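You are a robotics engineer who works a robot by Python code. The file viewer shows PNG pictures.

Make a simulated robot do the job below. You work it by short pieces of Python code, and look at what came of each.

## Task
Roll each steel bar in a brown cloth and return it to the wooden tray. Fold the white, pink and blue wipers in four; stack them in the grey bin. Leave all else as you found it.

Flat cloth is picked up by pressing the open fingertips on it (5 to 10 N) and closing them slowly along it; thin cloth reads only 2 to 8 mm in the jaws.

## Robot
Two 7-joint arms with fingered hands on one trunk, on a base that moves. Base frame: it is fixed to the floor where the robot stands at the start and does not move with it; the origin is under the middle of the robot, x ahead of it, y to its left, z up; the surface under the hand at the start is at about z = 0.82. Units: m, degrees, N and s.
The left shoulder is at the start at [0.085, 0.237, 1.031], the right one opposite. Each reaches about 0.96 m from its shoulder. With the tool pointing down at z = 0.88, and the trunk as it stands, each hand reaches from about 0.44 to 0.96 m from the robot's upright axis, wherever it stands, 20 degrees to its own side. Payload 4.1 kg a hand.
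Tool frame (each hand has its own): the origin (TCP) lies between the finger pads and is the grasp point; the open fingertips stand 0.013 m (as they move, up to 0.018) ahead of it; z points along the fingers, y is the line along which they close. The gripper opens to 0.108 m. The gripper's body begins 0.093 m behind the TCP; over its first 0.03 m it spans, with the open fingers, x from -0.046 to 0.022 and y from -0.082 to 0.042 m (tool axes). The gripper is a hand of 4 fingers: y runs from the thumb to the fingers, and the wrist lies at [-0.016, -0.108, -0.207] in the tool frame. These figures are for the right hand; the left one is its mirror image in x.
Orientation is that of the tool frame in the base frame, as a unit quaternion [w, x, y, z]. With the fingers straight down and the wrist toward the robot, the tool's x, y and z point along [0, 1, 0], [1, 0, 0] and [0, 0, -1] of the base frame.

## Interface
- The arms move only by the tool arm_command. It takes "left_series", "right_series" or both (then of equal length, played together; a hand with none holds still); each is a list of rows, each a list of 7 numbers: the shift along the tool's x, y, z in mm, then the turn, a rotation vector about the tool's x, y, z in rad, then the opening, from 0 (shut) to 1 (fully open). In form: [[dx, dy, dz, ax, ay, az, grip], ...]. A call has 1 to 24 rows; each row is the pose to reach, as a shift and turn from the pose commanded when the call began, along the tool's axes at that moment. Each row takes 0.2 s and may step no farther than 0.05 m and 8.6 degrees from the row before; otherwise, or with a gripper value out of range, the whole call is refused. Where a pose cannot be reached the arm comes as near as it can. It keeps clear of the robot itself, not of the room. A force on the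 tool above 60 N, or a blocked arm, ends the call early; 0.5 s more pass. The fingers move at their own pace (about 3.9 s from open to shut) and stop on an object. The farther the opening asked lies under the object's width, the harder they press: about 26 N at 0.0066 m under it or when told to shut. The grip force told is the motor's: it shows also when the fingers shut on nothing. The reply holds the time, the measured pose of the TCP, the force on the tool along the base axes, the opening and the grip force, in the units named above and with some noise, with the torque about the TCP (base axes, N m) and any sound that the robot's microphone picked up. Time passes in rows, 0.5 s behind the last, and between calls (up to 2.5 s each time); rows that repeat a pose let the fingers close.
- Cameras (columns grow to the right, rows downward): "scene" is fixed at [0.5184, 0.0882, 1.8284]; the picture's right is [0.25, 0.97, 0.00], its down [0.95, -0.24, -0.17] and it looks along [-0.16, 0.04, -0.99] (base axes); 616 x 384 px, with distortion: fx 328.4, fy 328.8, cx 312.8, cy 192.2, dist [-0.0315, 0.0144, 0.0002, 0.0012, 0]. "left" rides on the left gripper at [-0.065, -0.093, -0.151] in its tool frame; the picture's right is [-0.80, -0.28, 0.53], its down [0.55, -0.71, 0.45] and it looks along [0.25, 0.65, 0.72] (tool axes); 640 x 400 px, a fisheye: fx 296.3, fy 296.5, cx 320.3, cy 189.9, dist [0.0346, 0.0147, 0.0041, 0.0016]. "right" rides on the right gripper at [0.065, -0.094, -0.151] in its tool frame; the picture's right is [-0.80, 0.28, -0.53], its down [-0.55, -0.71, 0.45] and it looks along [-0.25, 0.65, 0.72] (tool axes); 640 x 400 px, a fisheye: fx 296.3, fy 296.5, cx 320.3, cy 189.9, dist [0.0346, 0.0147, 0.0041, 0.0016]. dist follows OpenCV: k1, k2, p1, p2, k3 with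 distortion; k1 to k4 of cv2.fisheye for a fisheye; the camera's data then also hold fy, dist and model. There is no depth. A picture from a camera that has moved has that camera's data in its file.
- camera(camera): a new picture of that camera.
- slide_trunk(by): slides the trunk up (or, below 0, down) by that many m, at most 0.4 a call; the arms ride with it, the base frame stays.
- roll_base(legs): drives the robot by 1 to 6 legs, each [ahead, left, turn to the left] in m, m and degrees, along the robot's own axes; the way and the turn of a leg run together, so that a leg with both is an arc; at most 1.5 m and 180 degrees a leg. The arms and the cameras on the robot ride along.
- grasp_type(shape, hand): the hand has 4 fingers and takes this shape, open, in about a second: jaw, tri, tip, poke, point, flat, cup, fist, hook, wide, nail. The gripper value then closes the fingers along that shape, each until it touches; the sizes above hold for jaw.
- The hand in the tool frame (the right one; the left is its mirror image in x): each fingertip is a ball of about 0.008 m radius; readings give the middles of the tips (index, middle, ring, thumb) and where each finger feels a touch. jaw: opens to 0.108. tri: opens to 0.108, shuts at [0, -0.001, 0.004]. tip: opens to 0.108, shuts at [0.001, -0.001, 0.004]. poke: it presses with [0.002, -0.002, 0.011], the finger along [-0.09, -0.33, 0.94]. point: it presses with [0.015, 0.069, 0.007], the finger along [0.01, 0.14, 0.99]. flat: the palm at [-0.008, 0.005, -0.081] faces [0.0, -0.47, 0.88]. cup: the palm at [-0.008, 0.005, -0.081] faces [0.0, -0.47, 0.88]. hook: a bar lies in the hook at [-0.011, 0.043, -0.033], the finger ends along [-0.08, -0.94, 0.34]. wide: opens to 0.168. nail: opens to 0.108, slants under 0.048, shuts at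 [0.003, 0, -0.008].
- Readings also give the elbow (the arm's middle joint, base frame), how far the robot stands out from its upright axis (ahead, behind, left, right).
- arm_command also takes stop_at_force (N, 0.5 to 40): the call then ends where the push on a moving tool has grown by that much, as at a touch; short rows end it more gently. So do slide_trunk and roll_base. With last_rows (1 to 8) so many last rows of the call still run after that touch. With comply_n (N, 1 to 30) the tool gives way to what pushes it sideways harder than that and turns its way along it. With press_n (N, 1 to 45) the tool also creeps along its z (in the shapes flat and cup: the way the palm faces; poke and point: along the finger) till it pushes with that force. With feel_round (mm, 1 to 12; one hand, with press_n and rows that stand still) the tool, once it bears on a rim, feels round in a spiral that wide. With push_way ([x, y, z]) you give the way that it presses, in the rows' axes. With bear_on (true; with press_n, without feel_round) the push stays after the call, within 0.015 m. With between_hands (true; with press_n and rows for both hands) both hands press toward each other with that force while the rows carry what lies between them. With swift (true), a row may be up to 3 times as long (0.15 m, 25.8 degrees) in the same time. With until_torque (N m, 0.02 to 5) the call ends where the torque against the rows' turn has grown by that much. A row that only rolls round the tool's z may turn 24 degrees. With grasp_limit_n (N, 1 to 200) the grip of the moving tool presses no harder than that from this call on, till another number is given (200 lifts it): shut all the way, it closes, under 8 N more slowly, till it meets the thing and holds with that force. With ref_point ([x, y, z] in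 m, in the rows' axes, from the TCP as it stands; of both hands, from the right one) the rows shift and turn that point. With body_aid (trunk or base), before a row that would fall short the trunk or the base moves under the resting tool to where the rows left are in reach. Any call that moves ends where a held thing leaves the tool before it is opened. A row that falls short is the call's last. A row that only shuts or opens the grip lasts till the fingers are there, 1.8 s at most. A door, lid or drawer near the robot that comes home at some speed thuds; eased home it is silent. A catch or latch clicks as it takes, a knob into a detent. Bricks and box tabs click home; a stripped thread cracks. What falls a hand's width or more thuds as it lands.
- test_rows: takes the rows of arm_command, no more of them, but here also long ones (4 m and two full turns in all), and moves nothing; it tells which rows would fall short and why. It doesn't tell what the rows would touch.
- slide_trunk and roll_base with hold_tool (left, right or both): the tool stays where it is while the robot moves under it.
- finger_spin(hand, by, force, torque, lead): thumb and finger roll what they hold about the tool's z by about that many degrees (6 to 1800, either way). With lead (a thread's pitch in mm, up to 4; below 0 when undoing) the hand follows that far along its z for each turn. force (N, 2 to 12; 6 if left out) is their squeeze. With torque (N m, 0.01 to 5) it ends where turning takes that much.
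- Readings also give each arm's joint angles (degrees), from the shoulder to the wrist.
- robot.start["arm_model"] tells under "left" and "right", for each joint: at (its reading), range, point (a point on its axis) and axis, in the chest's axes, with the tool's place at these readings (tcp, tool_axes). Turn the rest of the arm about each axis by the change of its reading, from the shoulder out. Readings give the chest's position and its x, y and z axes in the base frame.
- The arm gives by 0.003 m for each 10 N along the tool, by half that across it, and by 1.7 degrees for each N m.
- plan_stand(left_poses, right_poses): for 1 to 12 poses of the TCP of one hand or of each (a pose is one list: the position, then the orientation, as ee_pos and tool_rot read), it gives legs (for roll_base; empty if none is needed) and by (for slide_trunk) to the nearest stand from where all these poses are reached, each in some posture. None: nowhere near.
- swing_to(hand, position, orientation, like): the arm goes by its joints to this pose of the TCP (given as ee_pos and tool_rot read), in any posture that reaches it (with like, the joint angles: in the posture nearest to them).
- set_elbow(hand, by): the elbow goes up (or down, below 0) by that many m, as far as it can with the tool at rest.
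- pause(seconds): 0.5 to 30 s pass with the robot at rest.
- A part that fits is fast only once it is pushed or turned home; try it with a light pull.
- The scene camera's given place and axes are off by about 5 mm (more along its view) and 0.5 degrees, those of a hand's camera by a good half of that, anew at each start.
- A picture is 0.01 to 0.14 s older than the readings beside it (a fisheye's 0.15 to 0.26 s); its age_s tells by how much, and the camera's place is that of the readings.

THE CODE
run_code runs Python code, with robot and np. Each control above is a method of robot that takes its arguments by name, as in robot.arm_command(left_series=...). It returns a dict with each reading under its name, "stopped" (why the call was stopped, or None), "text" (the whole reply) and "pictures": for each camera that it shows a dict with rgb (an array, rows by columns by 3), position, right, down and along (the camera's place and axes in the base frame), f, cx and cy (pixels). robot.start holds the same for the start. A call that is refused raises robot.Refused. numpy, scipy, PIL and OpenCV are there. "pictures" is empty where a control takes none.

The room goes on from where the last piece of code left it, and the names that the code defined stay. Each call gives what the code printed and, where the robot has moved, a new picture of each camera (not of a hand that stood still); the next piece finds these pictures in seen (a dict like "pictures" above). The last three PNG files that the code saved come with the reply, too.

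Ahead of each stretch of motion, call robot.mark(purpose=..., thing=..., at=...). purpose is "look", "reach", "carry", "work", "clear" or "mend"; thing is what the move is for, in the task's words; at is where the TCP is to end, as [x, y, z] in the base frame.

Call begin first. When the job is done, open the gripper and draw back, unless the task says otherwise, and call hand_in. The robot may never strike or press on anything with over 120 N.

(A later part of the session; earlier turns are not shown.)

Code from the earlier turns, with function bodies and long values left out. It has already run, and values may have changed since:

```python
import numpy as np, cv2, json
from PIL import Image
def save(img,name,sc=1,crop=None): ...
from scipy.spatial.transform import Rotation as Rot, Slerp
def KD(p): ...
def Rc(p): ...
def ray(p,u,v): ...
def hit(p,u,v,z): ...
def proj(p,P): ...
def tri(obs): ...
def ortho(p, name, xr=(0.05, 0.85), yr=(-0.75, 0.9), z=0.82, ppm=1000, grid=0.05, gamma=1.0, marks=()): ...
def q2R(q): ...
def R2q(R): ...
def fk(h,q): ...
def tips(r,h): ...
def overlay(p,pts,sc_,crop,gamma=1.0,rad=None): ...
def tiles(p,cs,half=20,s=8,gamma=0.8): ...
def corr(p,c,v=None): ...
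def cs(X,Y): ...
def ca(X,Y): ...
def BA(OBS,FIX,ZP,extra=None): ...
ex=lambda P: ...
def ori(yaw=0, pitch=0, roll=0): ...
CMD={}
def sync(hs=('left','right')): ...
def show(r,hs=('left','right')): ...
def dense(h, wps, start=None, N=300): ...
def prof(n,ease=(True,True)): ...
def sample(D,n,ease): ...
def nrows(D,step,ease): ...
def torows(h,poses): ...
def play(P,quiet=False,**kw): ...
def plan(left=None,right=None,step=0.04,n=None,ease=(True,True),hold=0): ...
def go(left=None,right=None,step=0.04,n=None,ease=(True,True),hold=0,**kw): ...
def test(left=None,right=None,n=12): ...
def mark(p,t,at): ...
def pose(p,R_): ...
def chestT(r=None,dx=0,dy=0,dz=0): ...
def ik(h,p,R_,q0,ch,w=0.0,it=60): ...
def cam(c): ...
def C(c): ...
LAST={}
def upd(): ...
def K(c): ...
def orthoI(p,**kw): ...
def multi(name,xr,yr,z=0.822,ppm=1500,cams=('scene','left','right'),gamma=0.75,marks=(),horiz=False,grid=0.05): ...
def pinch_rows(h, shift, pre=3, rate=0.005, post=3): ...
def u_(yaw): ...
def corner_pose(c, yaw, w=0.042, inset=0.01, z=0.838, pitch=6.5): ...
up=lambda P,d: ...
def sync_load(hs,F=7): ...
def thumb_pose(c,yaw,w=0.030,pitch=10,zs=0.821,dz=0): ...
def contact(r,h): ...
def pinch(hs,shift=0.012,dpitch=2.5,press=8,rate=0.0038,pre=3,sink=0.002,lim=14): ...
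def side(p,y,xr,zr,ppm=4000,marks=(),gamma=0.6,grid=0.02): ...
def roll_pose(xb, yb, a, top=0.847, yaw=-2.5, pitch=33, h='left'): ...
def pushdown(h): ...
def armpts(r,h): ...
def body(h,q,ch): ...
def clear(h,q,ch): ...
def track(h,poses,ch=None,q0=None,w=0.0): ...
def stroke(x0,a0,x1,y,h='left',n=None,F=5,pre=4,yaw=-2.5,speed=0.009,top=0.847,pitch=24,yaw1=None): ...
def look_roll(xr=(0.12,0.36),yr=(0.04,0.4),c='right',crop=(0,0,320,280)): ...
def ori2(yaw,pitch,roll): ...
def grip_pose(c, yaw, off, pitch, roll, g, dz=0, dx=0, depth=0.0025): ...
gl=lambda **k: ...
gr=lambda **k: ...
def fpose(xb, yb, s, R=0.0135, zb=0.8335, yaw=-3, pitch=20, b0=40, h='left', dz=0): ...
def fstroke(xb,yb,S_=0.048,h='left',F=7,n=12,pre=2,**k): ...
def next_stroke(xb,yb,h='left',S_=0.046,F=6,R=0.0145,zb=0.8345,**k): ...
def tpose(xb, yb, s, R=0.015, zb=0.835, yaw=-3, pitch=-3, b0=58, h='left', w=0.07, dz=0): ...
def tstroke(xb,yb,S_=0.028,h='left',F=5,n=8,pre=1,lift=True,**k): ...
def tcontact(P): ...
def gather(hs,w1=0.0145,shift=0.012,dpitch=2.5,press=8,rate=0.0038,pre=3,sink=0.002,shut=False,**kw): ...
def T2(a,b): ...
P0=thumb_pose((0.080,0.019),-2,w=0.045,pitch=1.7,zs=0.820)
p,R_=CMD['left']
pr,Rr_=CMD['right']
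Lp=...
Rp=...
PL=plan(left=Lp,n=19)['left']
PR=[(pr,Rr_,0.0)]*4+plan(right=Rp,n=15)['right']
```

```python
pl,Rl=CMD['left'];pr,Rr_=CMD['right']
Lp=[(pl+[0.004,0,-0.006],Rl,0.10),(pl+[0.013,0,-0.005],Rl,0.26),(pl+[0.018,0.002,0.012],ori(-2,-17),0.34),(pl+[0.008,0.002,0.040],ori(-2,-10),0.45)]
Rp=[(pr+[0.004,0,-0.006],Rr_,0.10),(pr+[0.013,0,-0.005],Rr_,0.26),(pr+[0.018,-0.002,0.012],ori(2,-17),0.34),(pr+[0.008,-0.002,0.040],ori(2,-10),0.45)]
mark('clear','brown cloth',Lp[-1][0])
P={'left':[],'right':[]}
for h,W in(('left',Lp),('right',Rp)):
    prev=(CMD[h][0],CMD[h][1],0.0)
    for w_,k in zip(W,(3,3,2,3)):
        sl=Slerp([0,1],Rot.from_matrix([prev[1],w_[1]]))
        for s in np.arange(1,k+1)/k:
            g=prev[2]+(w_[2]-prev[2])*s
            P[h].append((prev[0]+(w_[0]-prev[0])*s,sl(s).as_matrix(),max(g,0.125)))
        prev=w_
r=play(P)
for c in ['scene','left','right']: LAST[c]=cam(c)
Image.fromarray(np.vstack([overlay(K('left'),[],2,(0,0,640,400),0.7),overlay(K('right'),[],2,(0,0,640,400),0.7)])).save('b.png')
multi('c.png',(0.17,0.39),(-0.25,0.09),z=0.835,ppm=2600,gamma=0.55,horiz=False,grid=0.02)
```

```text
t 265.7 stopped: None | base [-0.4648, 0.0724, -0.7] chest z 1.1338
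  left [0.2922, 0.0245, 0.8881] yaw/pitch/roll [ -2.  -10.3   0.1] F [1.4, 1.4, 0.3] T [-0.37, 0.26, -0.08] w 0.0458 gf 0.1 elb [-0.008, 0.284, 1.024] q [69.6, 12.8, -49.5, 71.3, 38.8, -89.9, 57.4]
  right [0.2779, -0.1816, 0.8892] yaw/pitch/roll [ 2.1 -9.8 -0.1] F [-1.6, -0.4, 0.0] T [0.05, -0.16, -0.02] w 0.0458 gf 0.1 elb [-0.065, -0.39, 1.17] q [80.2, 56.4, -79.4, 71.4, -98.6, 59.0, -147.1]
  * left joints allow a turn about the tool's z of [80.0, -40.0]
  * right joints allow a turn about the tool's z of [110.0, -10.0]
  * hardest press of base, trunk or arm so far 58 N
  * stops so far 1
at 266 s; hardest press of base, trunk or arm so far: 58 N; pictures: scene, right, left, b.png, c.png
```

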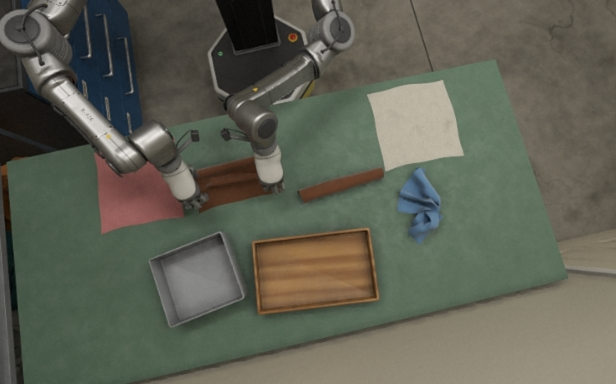

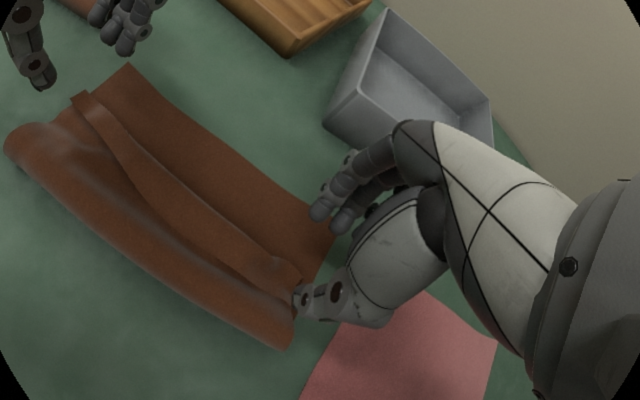

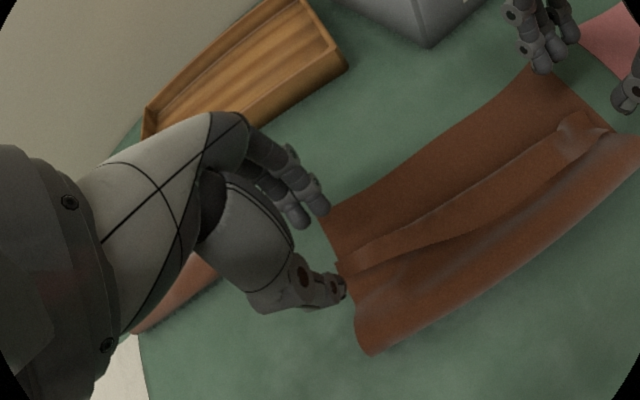

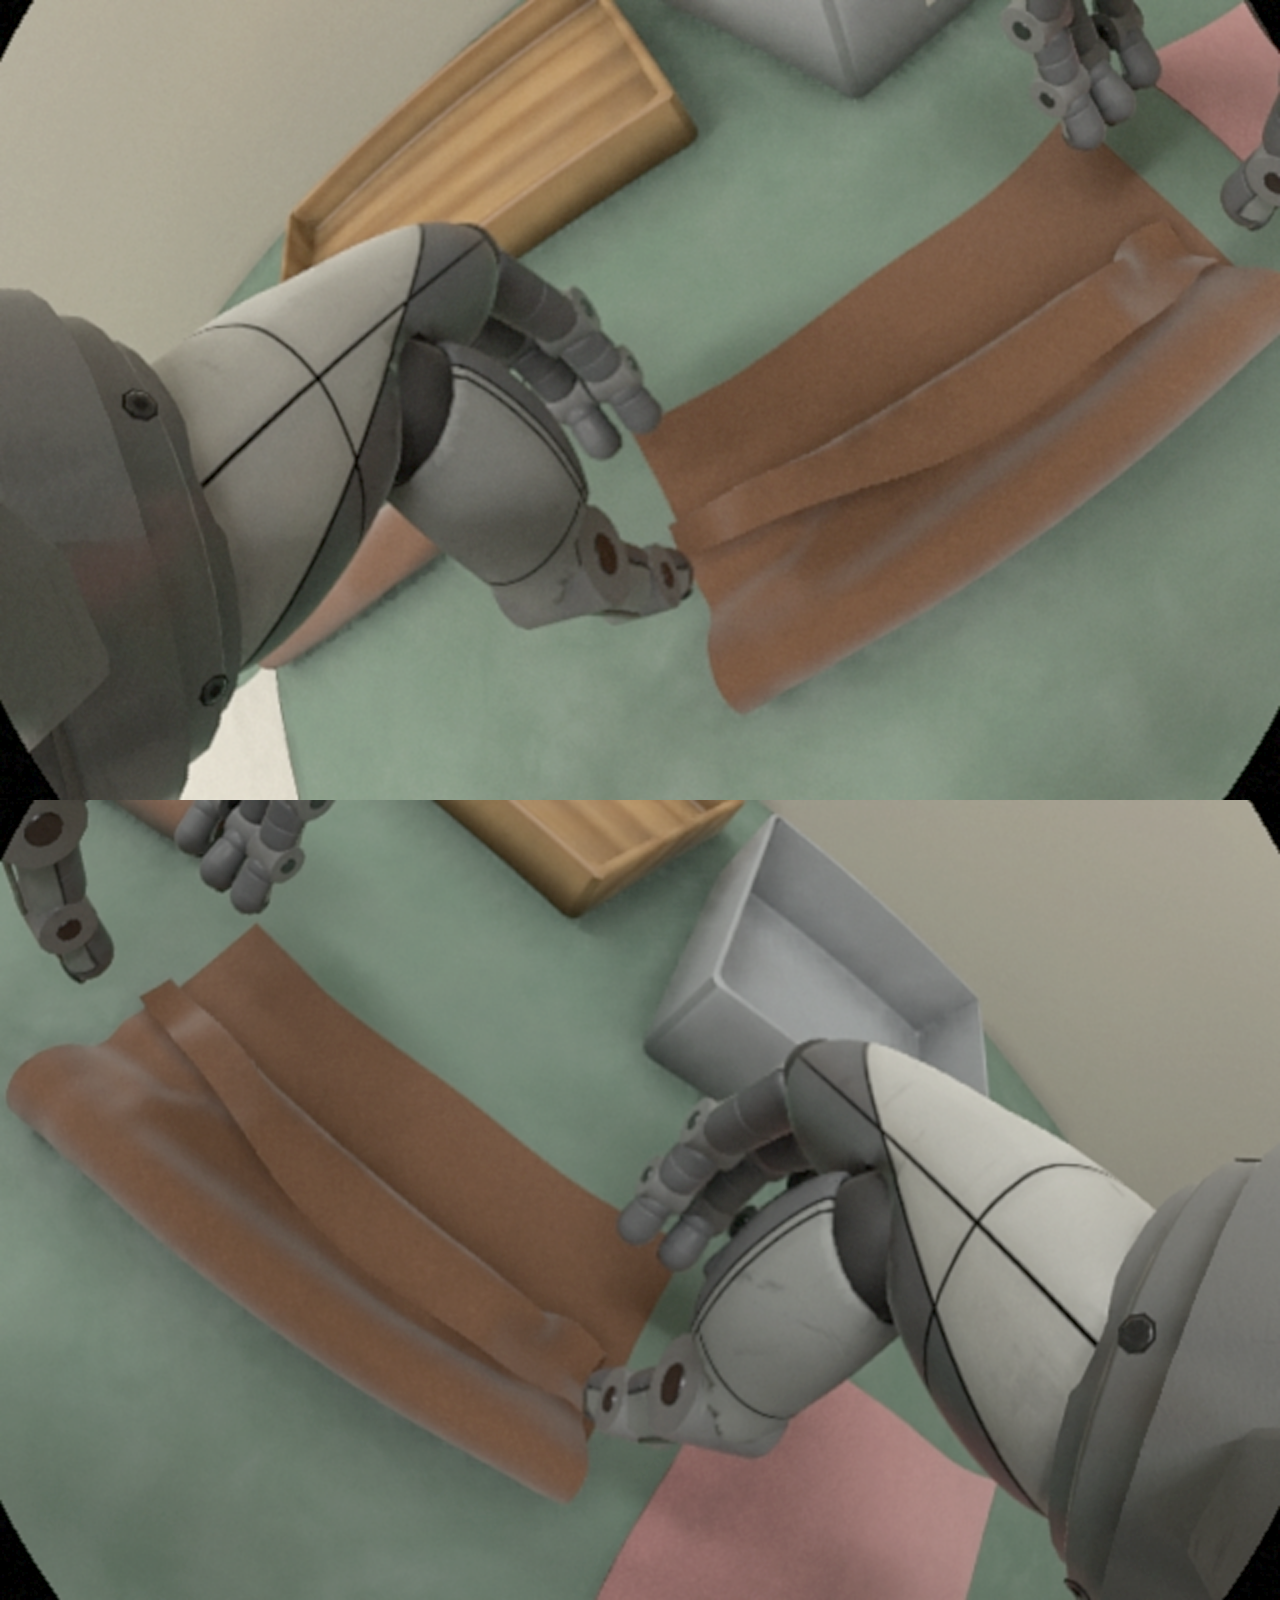

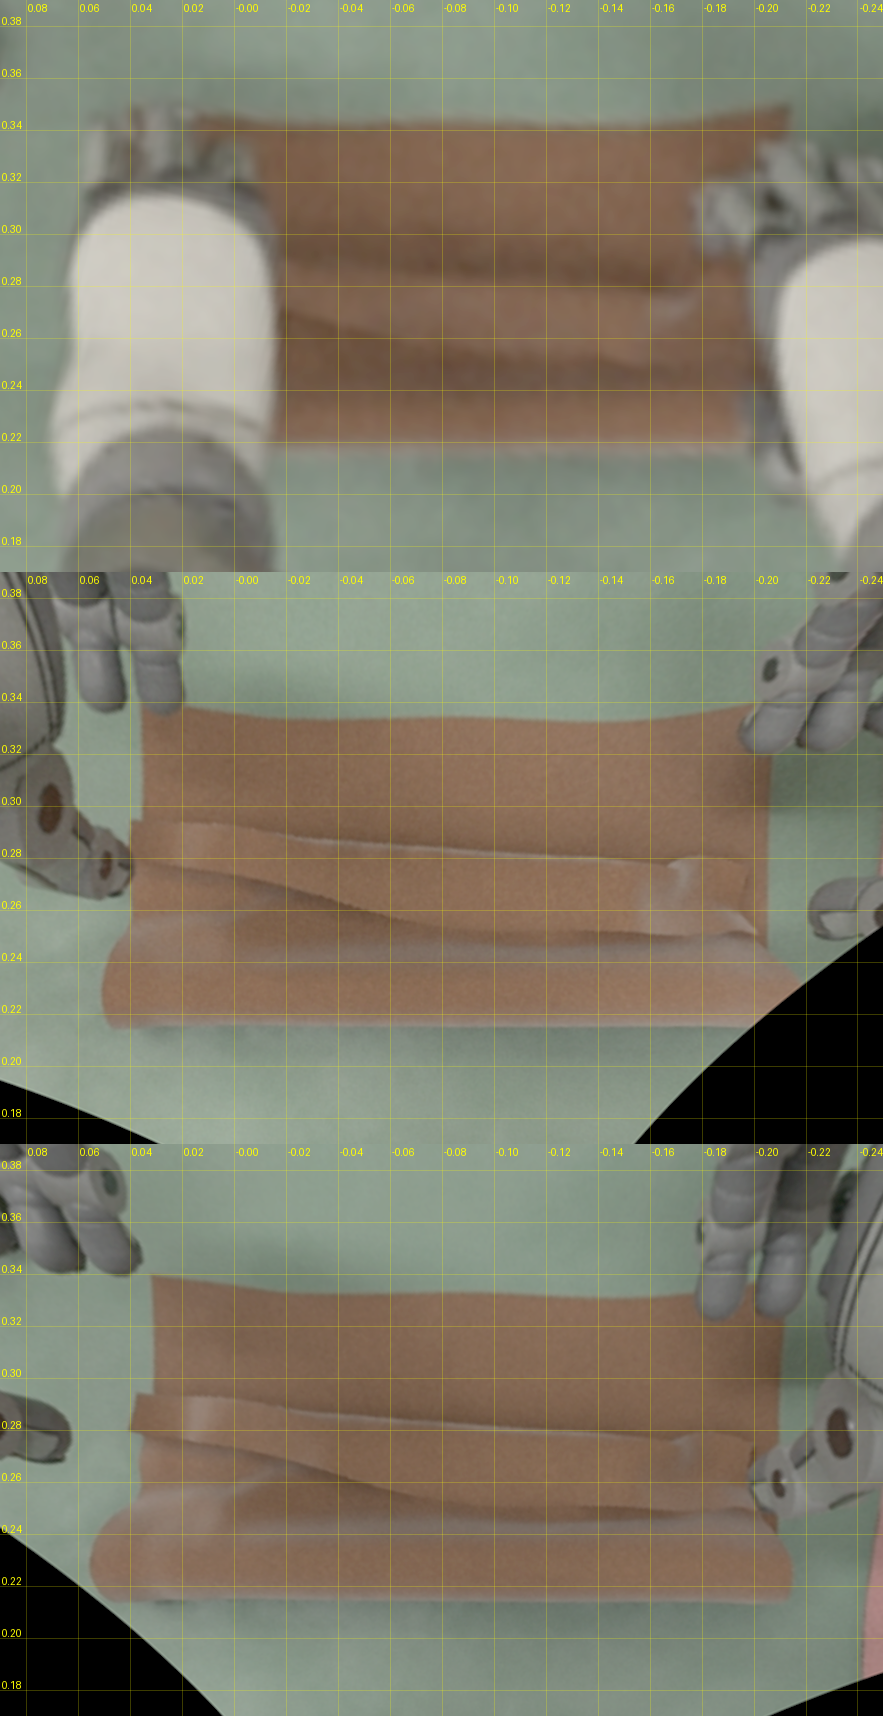

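```python
def bpose(xb,yb,s,R=0.015,zb=0.835,yaw=0,pitch=2,b0=48,h='left',w=0.05,dz=0):
    R_=ori(yaw,pitch); rho=R+0.008; b=np.radians(b0)-s/rho
    tip=np.array([xb,yb,zb+dz+rho*np.cos(b)])+u_(yaw)*(-s+rho*np.sin(b))
    return tip-R_@np.array([0,(w/2+0.008),0.004]),R_,w/0.108
sync()
p0=bpose(0.229,-0.085,0)
Rw=[(np.array([0.262,-0.25,0.905]),ori(14,-6),0.45),(np.array([0.245,-0.30,0.91]),ori(24,-4),0.45)]
track('right',Rw)
mark('reach','steel bar in brown cloth',p0[0])
r=go(left=[(np.array([0.255,-0.03,0.888]),ori(-1,-3),p0[2]),(p0[0]+[0.004,0,0.022],p0[1]),(p0[0]+[0.001,0,0.002],)],right=Rw,n=11,quiet=True)
mark('work','steel bar in brown cloth',bpose(0.229,-0.085,0.030)[0])
P=[p0]+[bpose(0.229,-0.085,s) for s in prof(8)*0.030]
r=play({'left':P},press_n=5,push_way=pushdown('left')); sync_load(['left'],4)
print(tips(r,'left').round(4))
for c in ['scene','left','right']: LAST[c]=cam(c)
Image.fromarray(np.vstack([overlay(K('left'),[],2,(0,0,640,400),0.7),overlay(K('right'),[],3,(0,0,427,280),0.7)[:,:1280]])).save('b.png')
multi('c.png',(0.13,0.37),(-0.25,0.09),z=0.832,ppm=2400,gamma=0.55,horiz=False,grid=0.02)
```

```text
right [ 0.262 -0.25   0.905] err 0.0000 [  75.   66.  -75.   75.  -90.   53. -169.] elb [-0.11 -0.44  1.16] clear (0.214, 'table') (0.215, 'cab')
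  right [ 0.245 -0.3    0.91 ] err 0.0953 [  60.   68.  -53.   73.  -89.   59. -172.] elb [-0.14 -0.47  1.11] clear (0.155, 'cab') (0.155, 'cab')
!! off left [0.02   0.0223 0.0298]
!! off right [ 0.0144  0.042  -0.0042]
t 270.0 stopped: None | base [-0.4648, 0.0724, -0.7] chest z 1.1332
  left [0.1557, -0.0849, 0.8517] yaw/pitch/roll [-0.2  2.1  0.3] F [0.4, 1.4, 1.8] T [-0.21, 0.23, -0.04] w 0.05 gf 0.1 elb [-0.049, 0.243, 0.947] q [59.9, 3.9, -61.3, 92.1, 16.9, -100.8, 79.0]
  * left joints allow a turn about the tool's z of [160.0, -30.0]
  * hardest press of base, trunk or arm so far 58 N
  * stops so far 1
[[ 0.1881 -0.0943  0.8489]
 [ 0.1894 -0.0754  0.8496]
 [ 0.188  -0.0586  0.8534]
 [ 0.1225 -0.0818  0.848 ]]
at 270 s; hardest press of base, trunk or arm so far: 58 N; pictures: scene, right, left, b.png, c.png
```

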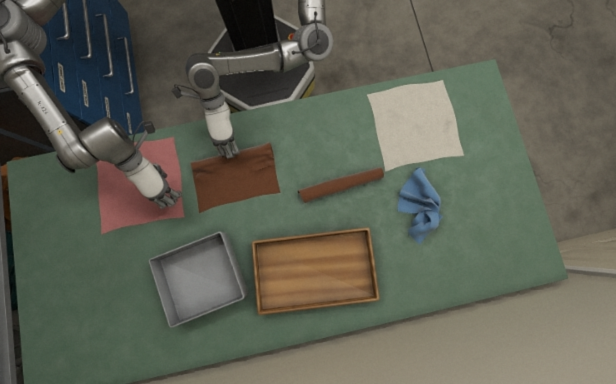

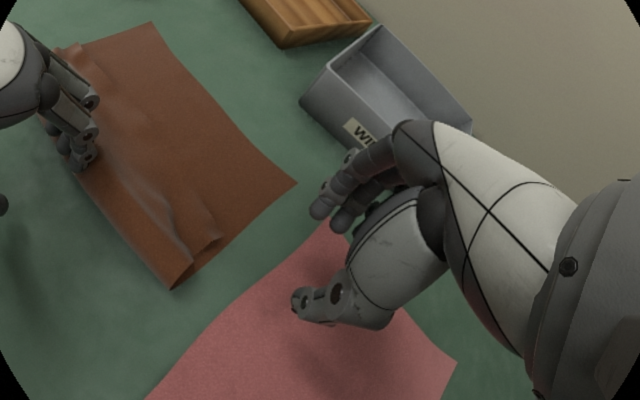

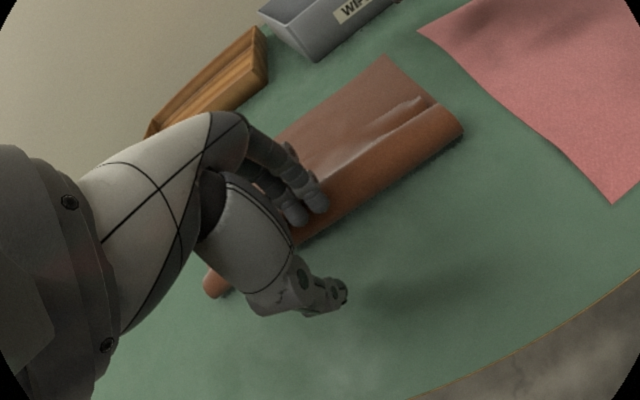

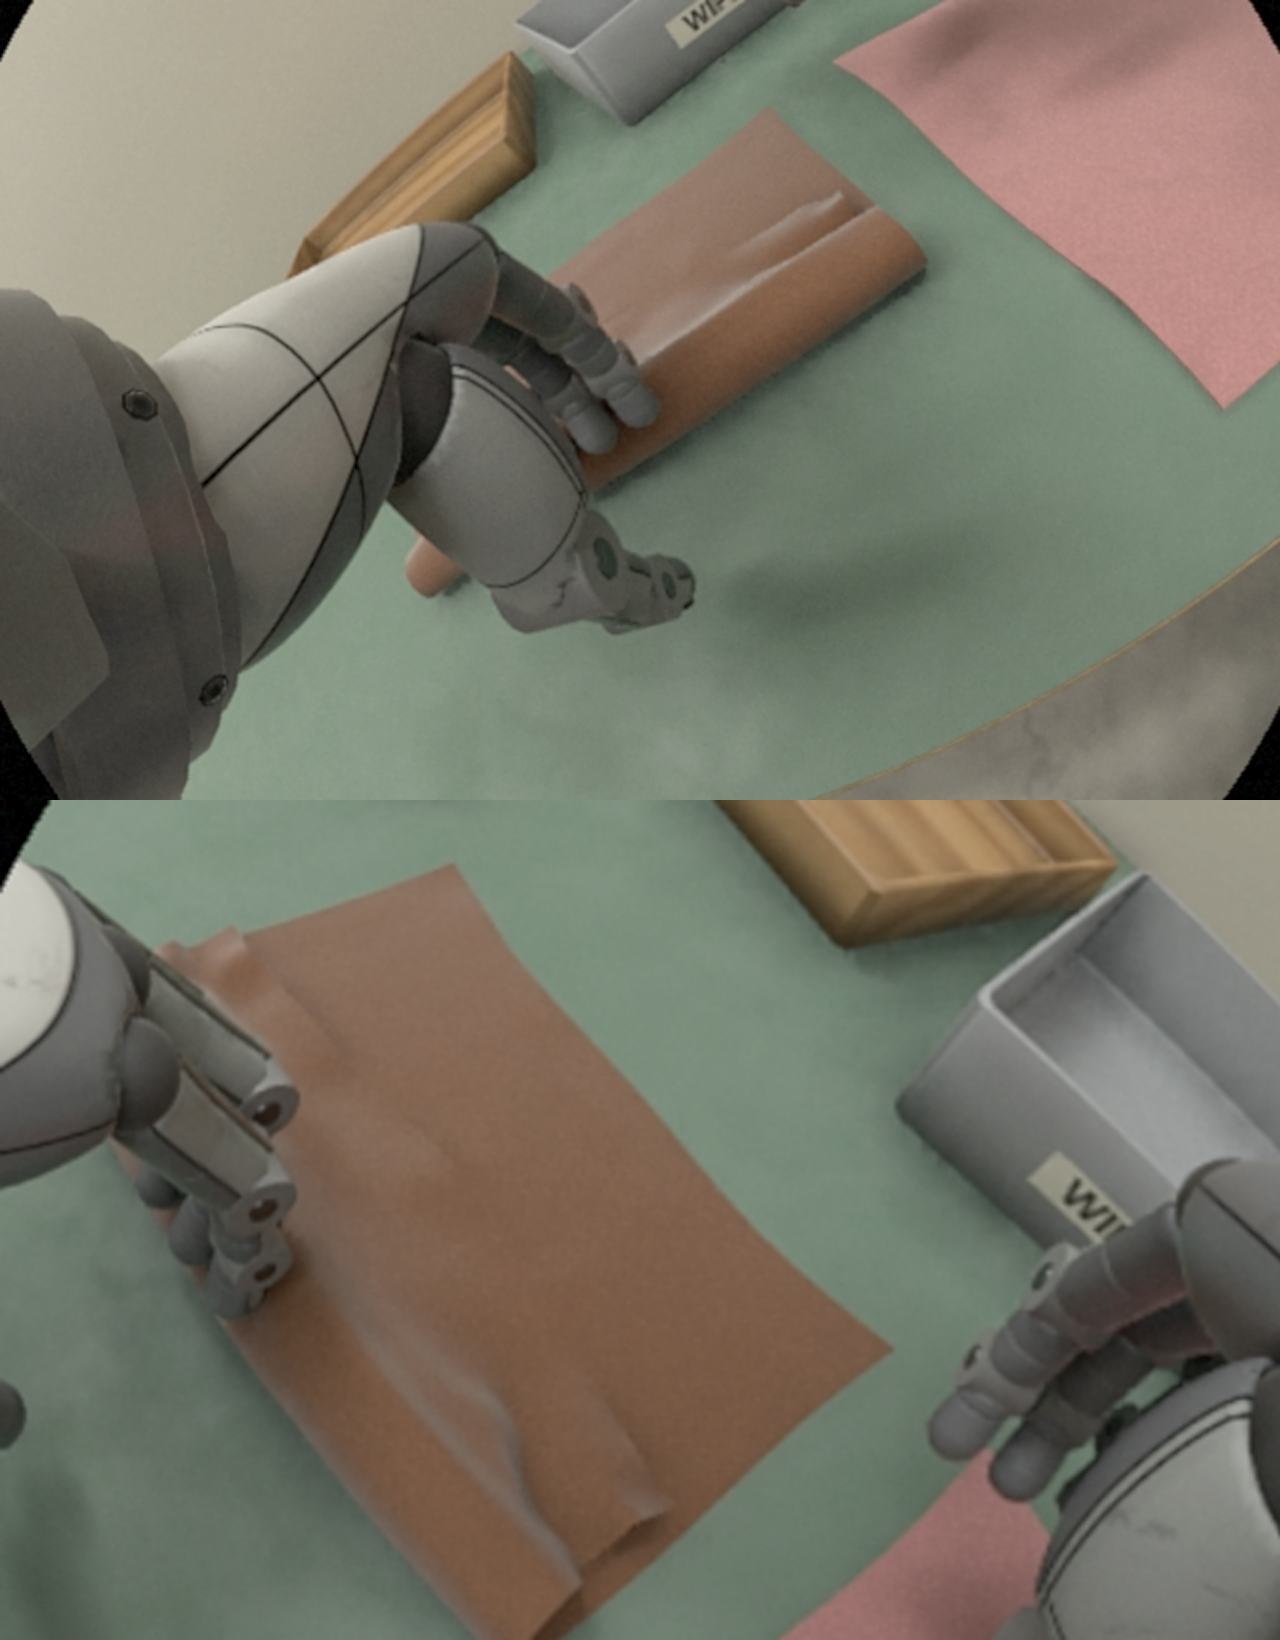

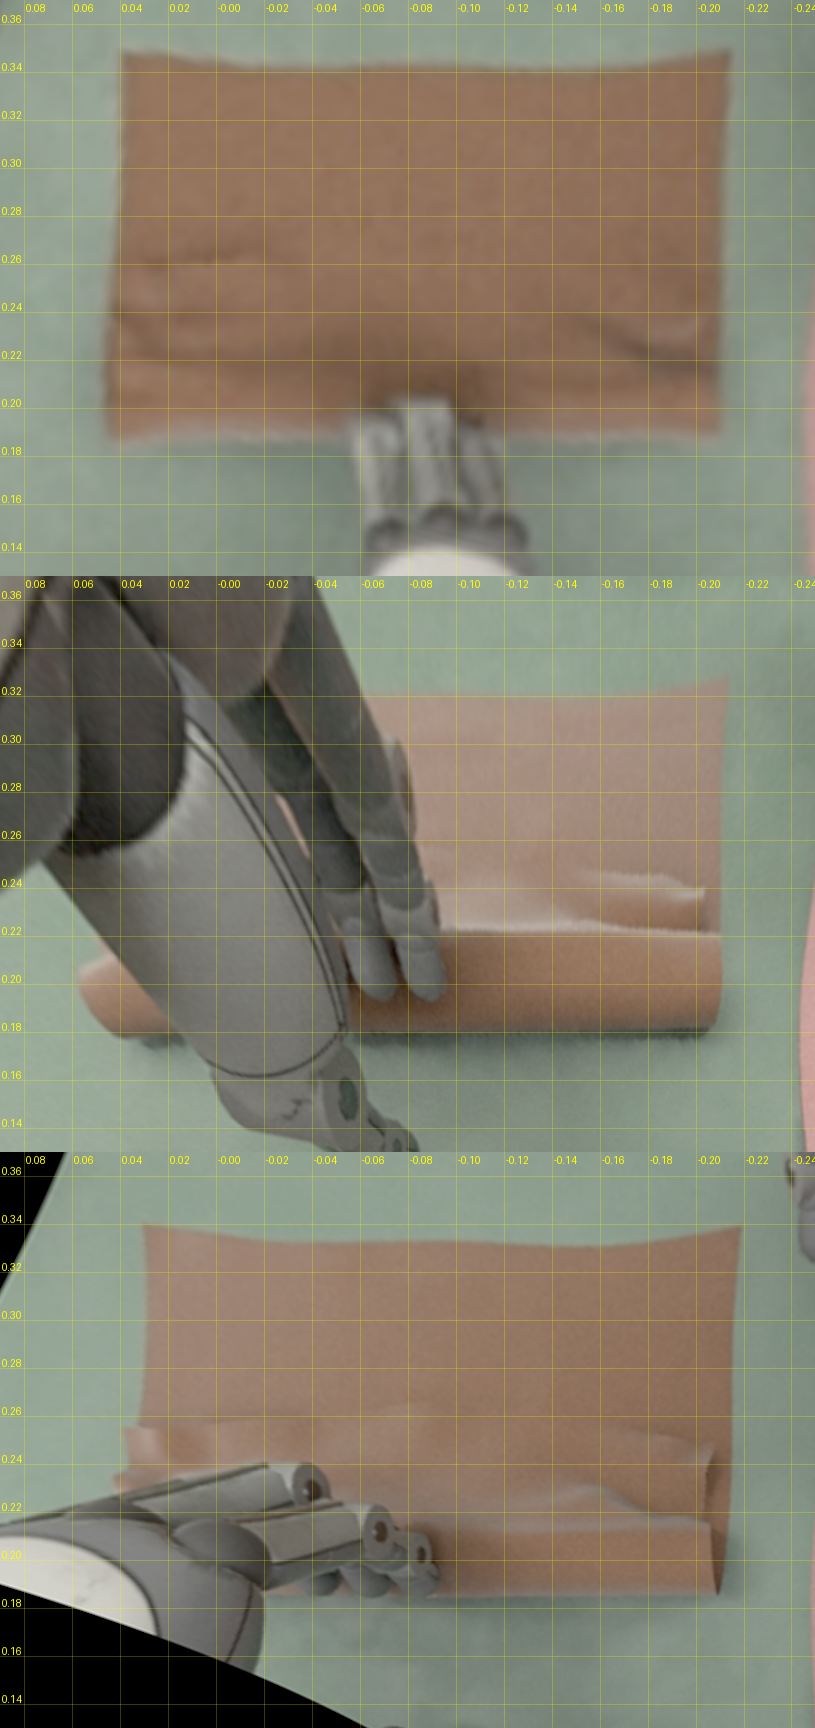

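```python
xb=0.202
p0=bpose(xb,-0.085,0,zb=0.833); p=CMD['left'][0]
mark('work','steel bar in brown cloth',bpose(xb,-0.085,0.029,zb=0.833)[0])
top=0.875
go(left=[(np.array([p[0]+0.003,p[1],top-0.004]),p0[1],p0[2]),(np.array([p0[0][0]+0.002,p0[0][1],top-0.004]),),(p0[0]+[0.001,0,0.001],)],step=0.016,quiet=True)
P=[p0]+[bpose(xb,-0.085,s,zb=0.833) for s in prof(8)*0.028]
r=play({'left':P},press_n=5,push_way=pushdown('left')); sync_load(['left'],4)
print(tips(r,'left').round(4))
for c in ['scene','left','right']: LAST[c]=cam(c)
Image.fromarray(np.vstack([overlay(K('left'),[],2,(0,0,640,400),0.7),overlay(K('right'),[],4,(0,40,320,330),0.6)])).save('b.png')
multi('c.png',(0.11,0.27),(-0.25,0.09),z=0.832,ppm=3400,gamma=0.55,horiz=False,grid=0.02)
```

```text
t 274.0 stopped: None | base [-0.4648, 0.0724, -0.7] chest z 1.1336
  left [0.1322, -0.0849, 0.8526] yaw/pitch/roll [-0.2  2.  -0.2] F [1.9, 1.3, -0.1] T [-0.16, 0.2, -0.11] w 0.049 gf 0.0 elb [-0.03, 0.262, 0.977] q [64.7, 8.4, -68.7, 98.2, 24.3, -101.1, 89.1]
  * left joints allow a turn about the tool's z of [170.0, -80.0]
  * hardest press of base, trunk or arm so far 58 N
  * stops so far 1
[[ 0.164  -0.0948  0.8498]
 [ 0.1649 -0.0758  0.8489]
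 [ 0.1645 -0.0586  0.854 ]
 [ 0.099  -0.0818  0.8489]]
at 274 s; hardest press of base, trunk or arm so far: 58 N; pictures: scene, left, b.png, c.png
```

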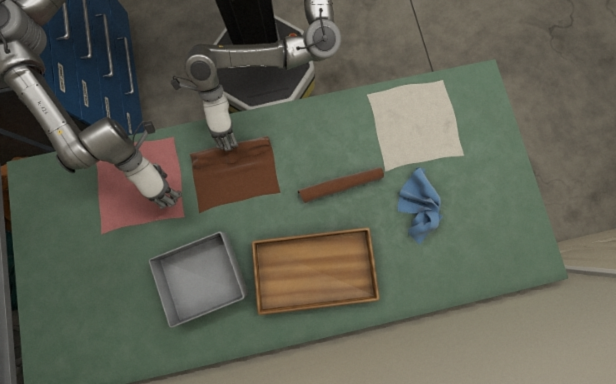

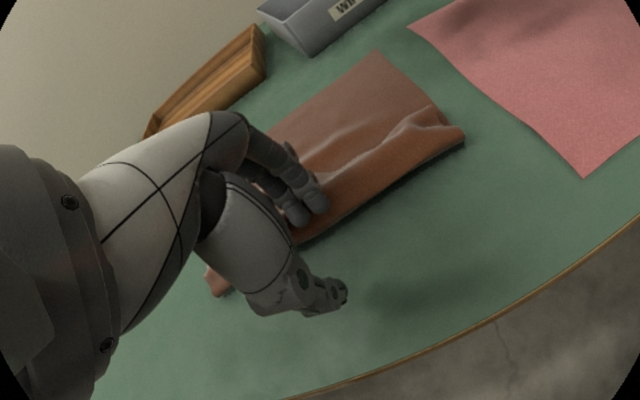

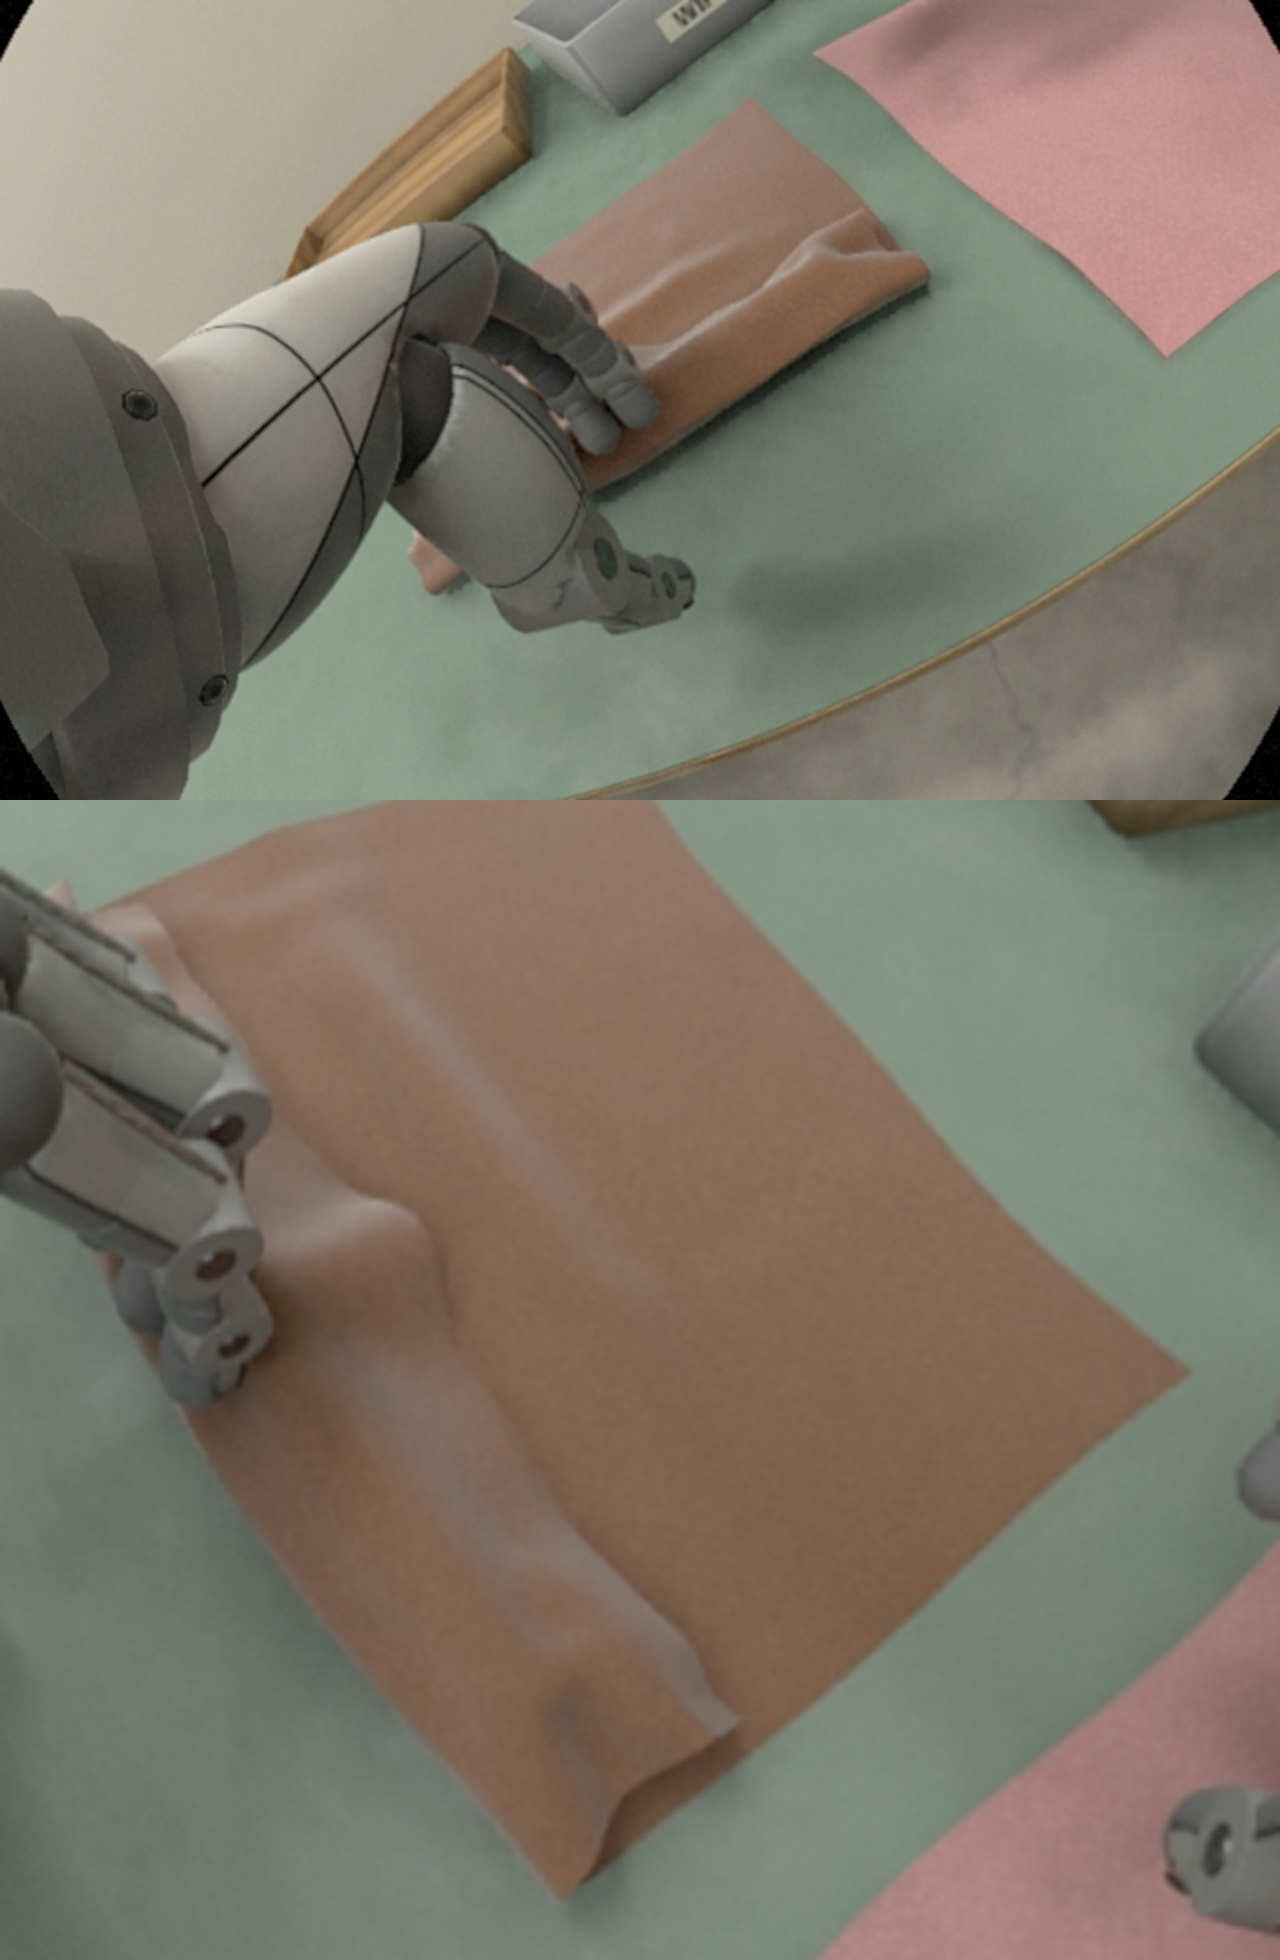

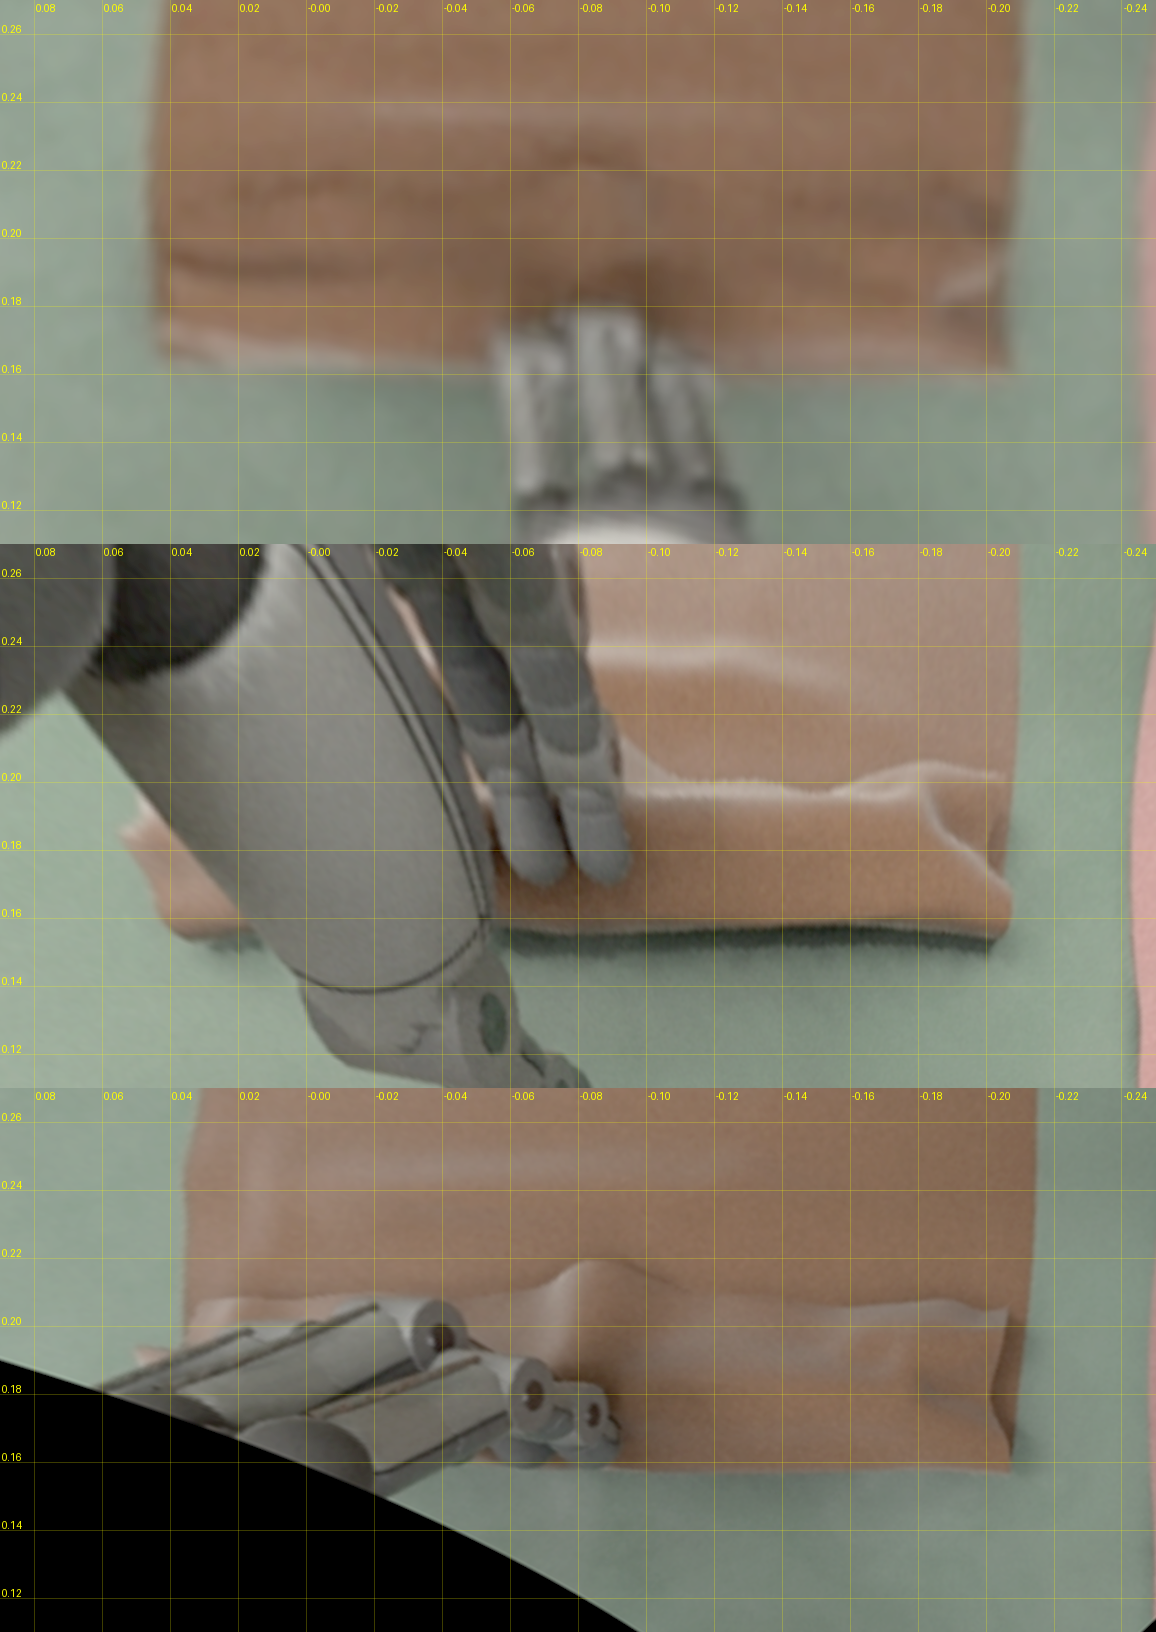

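```python
r=tstroke(0.182,-0.085,S_=0.028,yaw=0,w=0.06)
print(tips(r,'left').round(4))
for c in ['scene','left','right']: LAST[c]=cam(c)
Image.fromarray(np.vstack([overlay(K('left'),[],2,(0,0,640,400),0.7),overlay(K('right'),[],4,(0,40,320,330),0.6)])).save('b.png')
multi('c.png',(0.13,0.29),(-0.25,0.09),z=0.832,ppm=3400,gamma=0.55,horiz=False,grid=0.02)
```

```text
t 278.5 stopped: None | base [-0.4647, 0.0724, -0.7] chest z 1.1336
  left [0.2532, -0.0882, 0.8541] yaw/pitch/roll [ 0.2 -3.4  0.2] F [2.6, 3.0, 4.4] T [-0.55, 0.47, -0.18] w 0.0571 gf 0.1 elb [-0.005, 0.232, 1.055] q [77.5, 7.6, -71.7, 70.8, 41.8, -81.2, 80.5]
  * left_touch [None, None, None, [-0.0018, -0.0381, 0.013]]
  * left joints allow a turn about the tool's z of [90.0, -40.0]
  * hardest press of base, trunk or arm so far 58 N
  * stops so far 1
[[ 0.2895 -0.097   0.8479]
 [ 0.2899 -0.0795  0.8475]
 [ 0.2912 -0.0598  0.8524]
 [ 0.2194 -0.0862  0.8533]]
at 280 s; hardest press of base, trunk or arm so far: 58 N; pictures: scene, left, b.png, c.png
```

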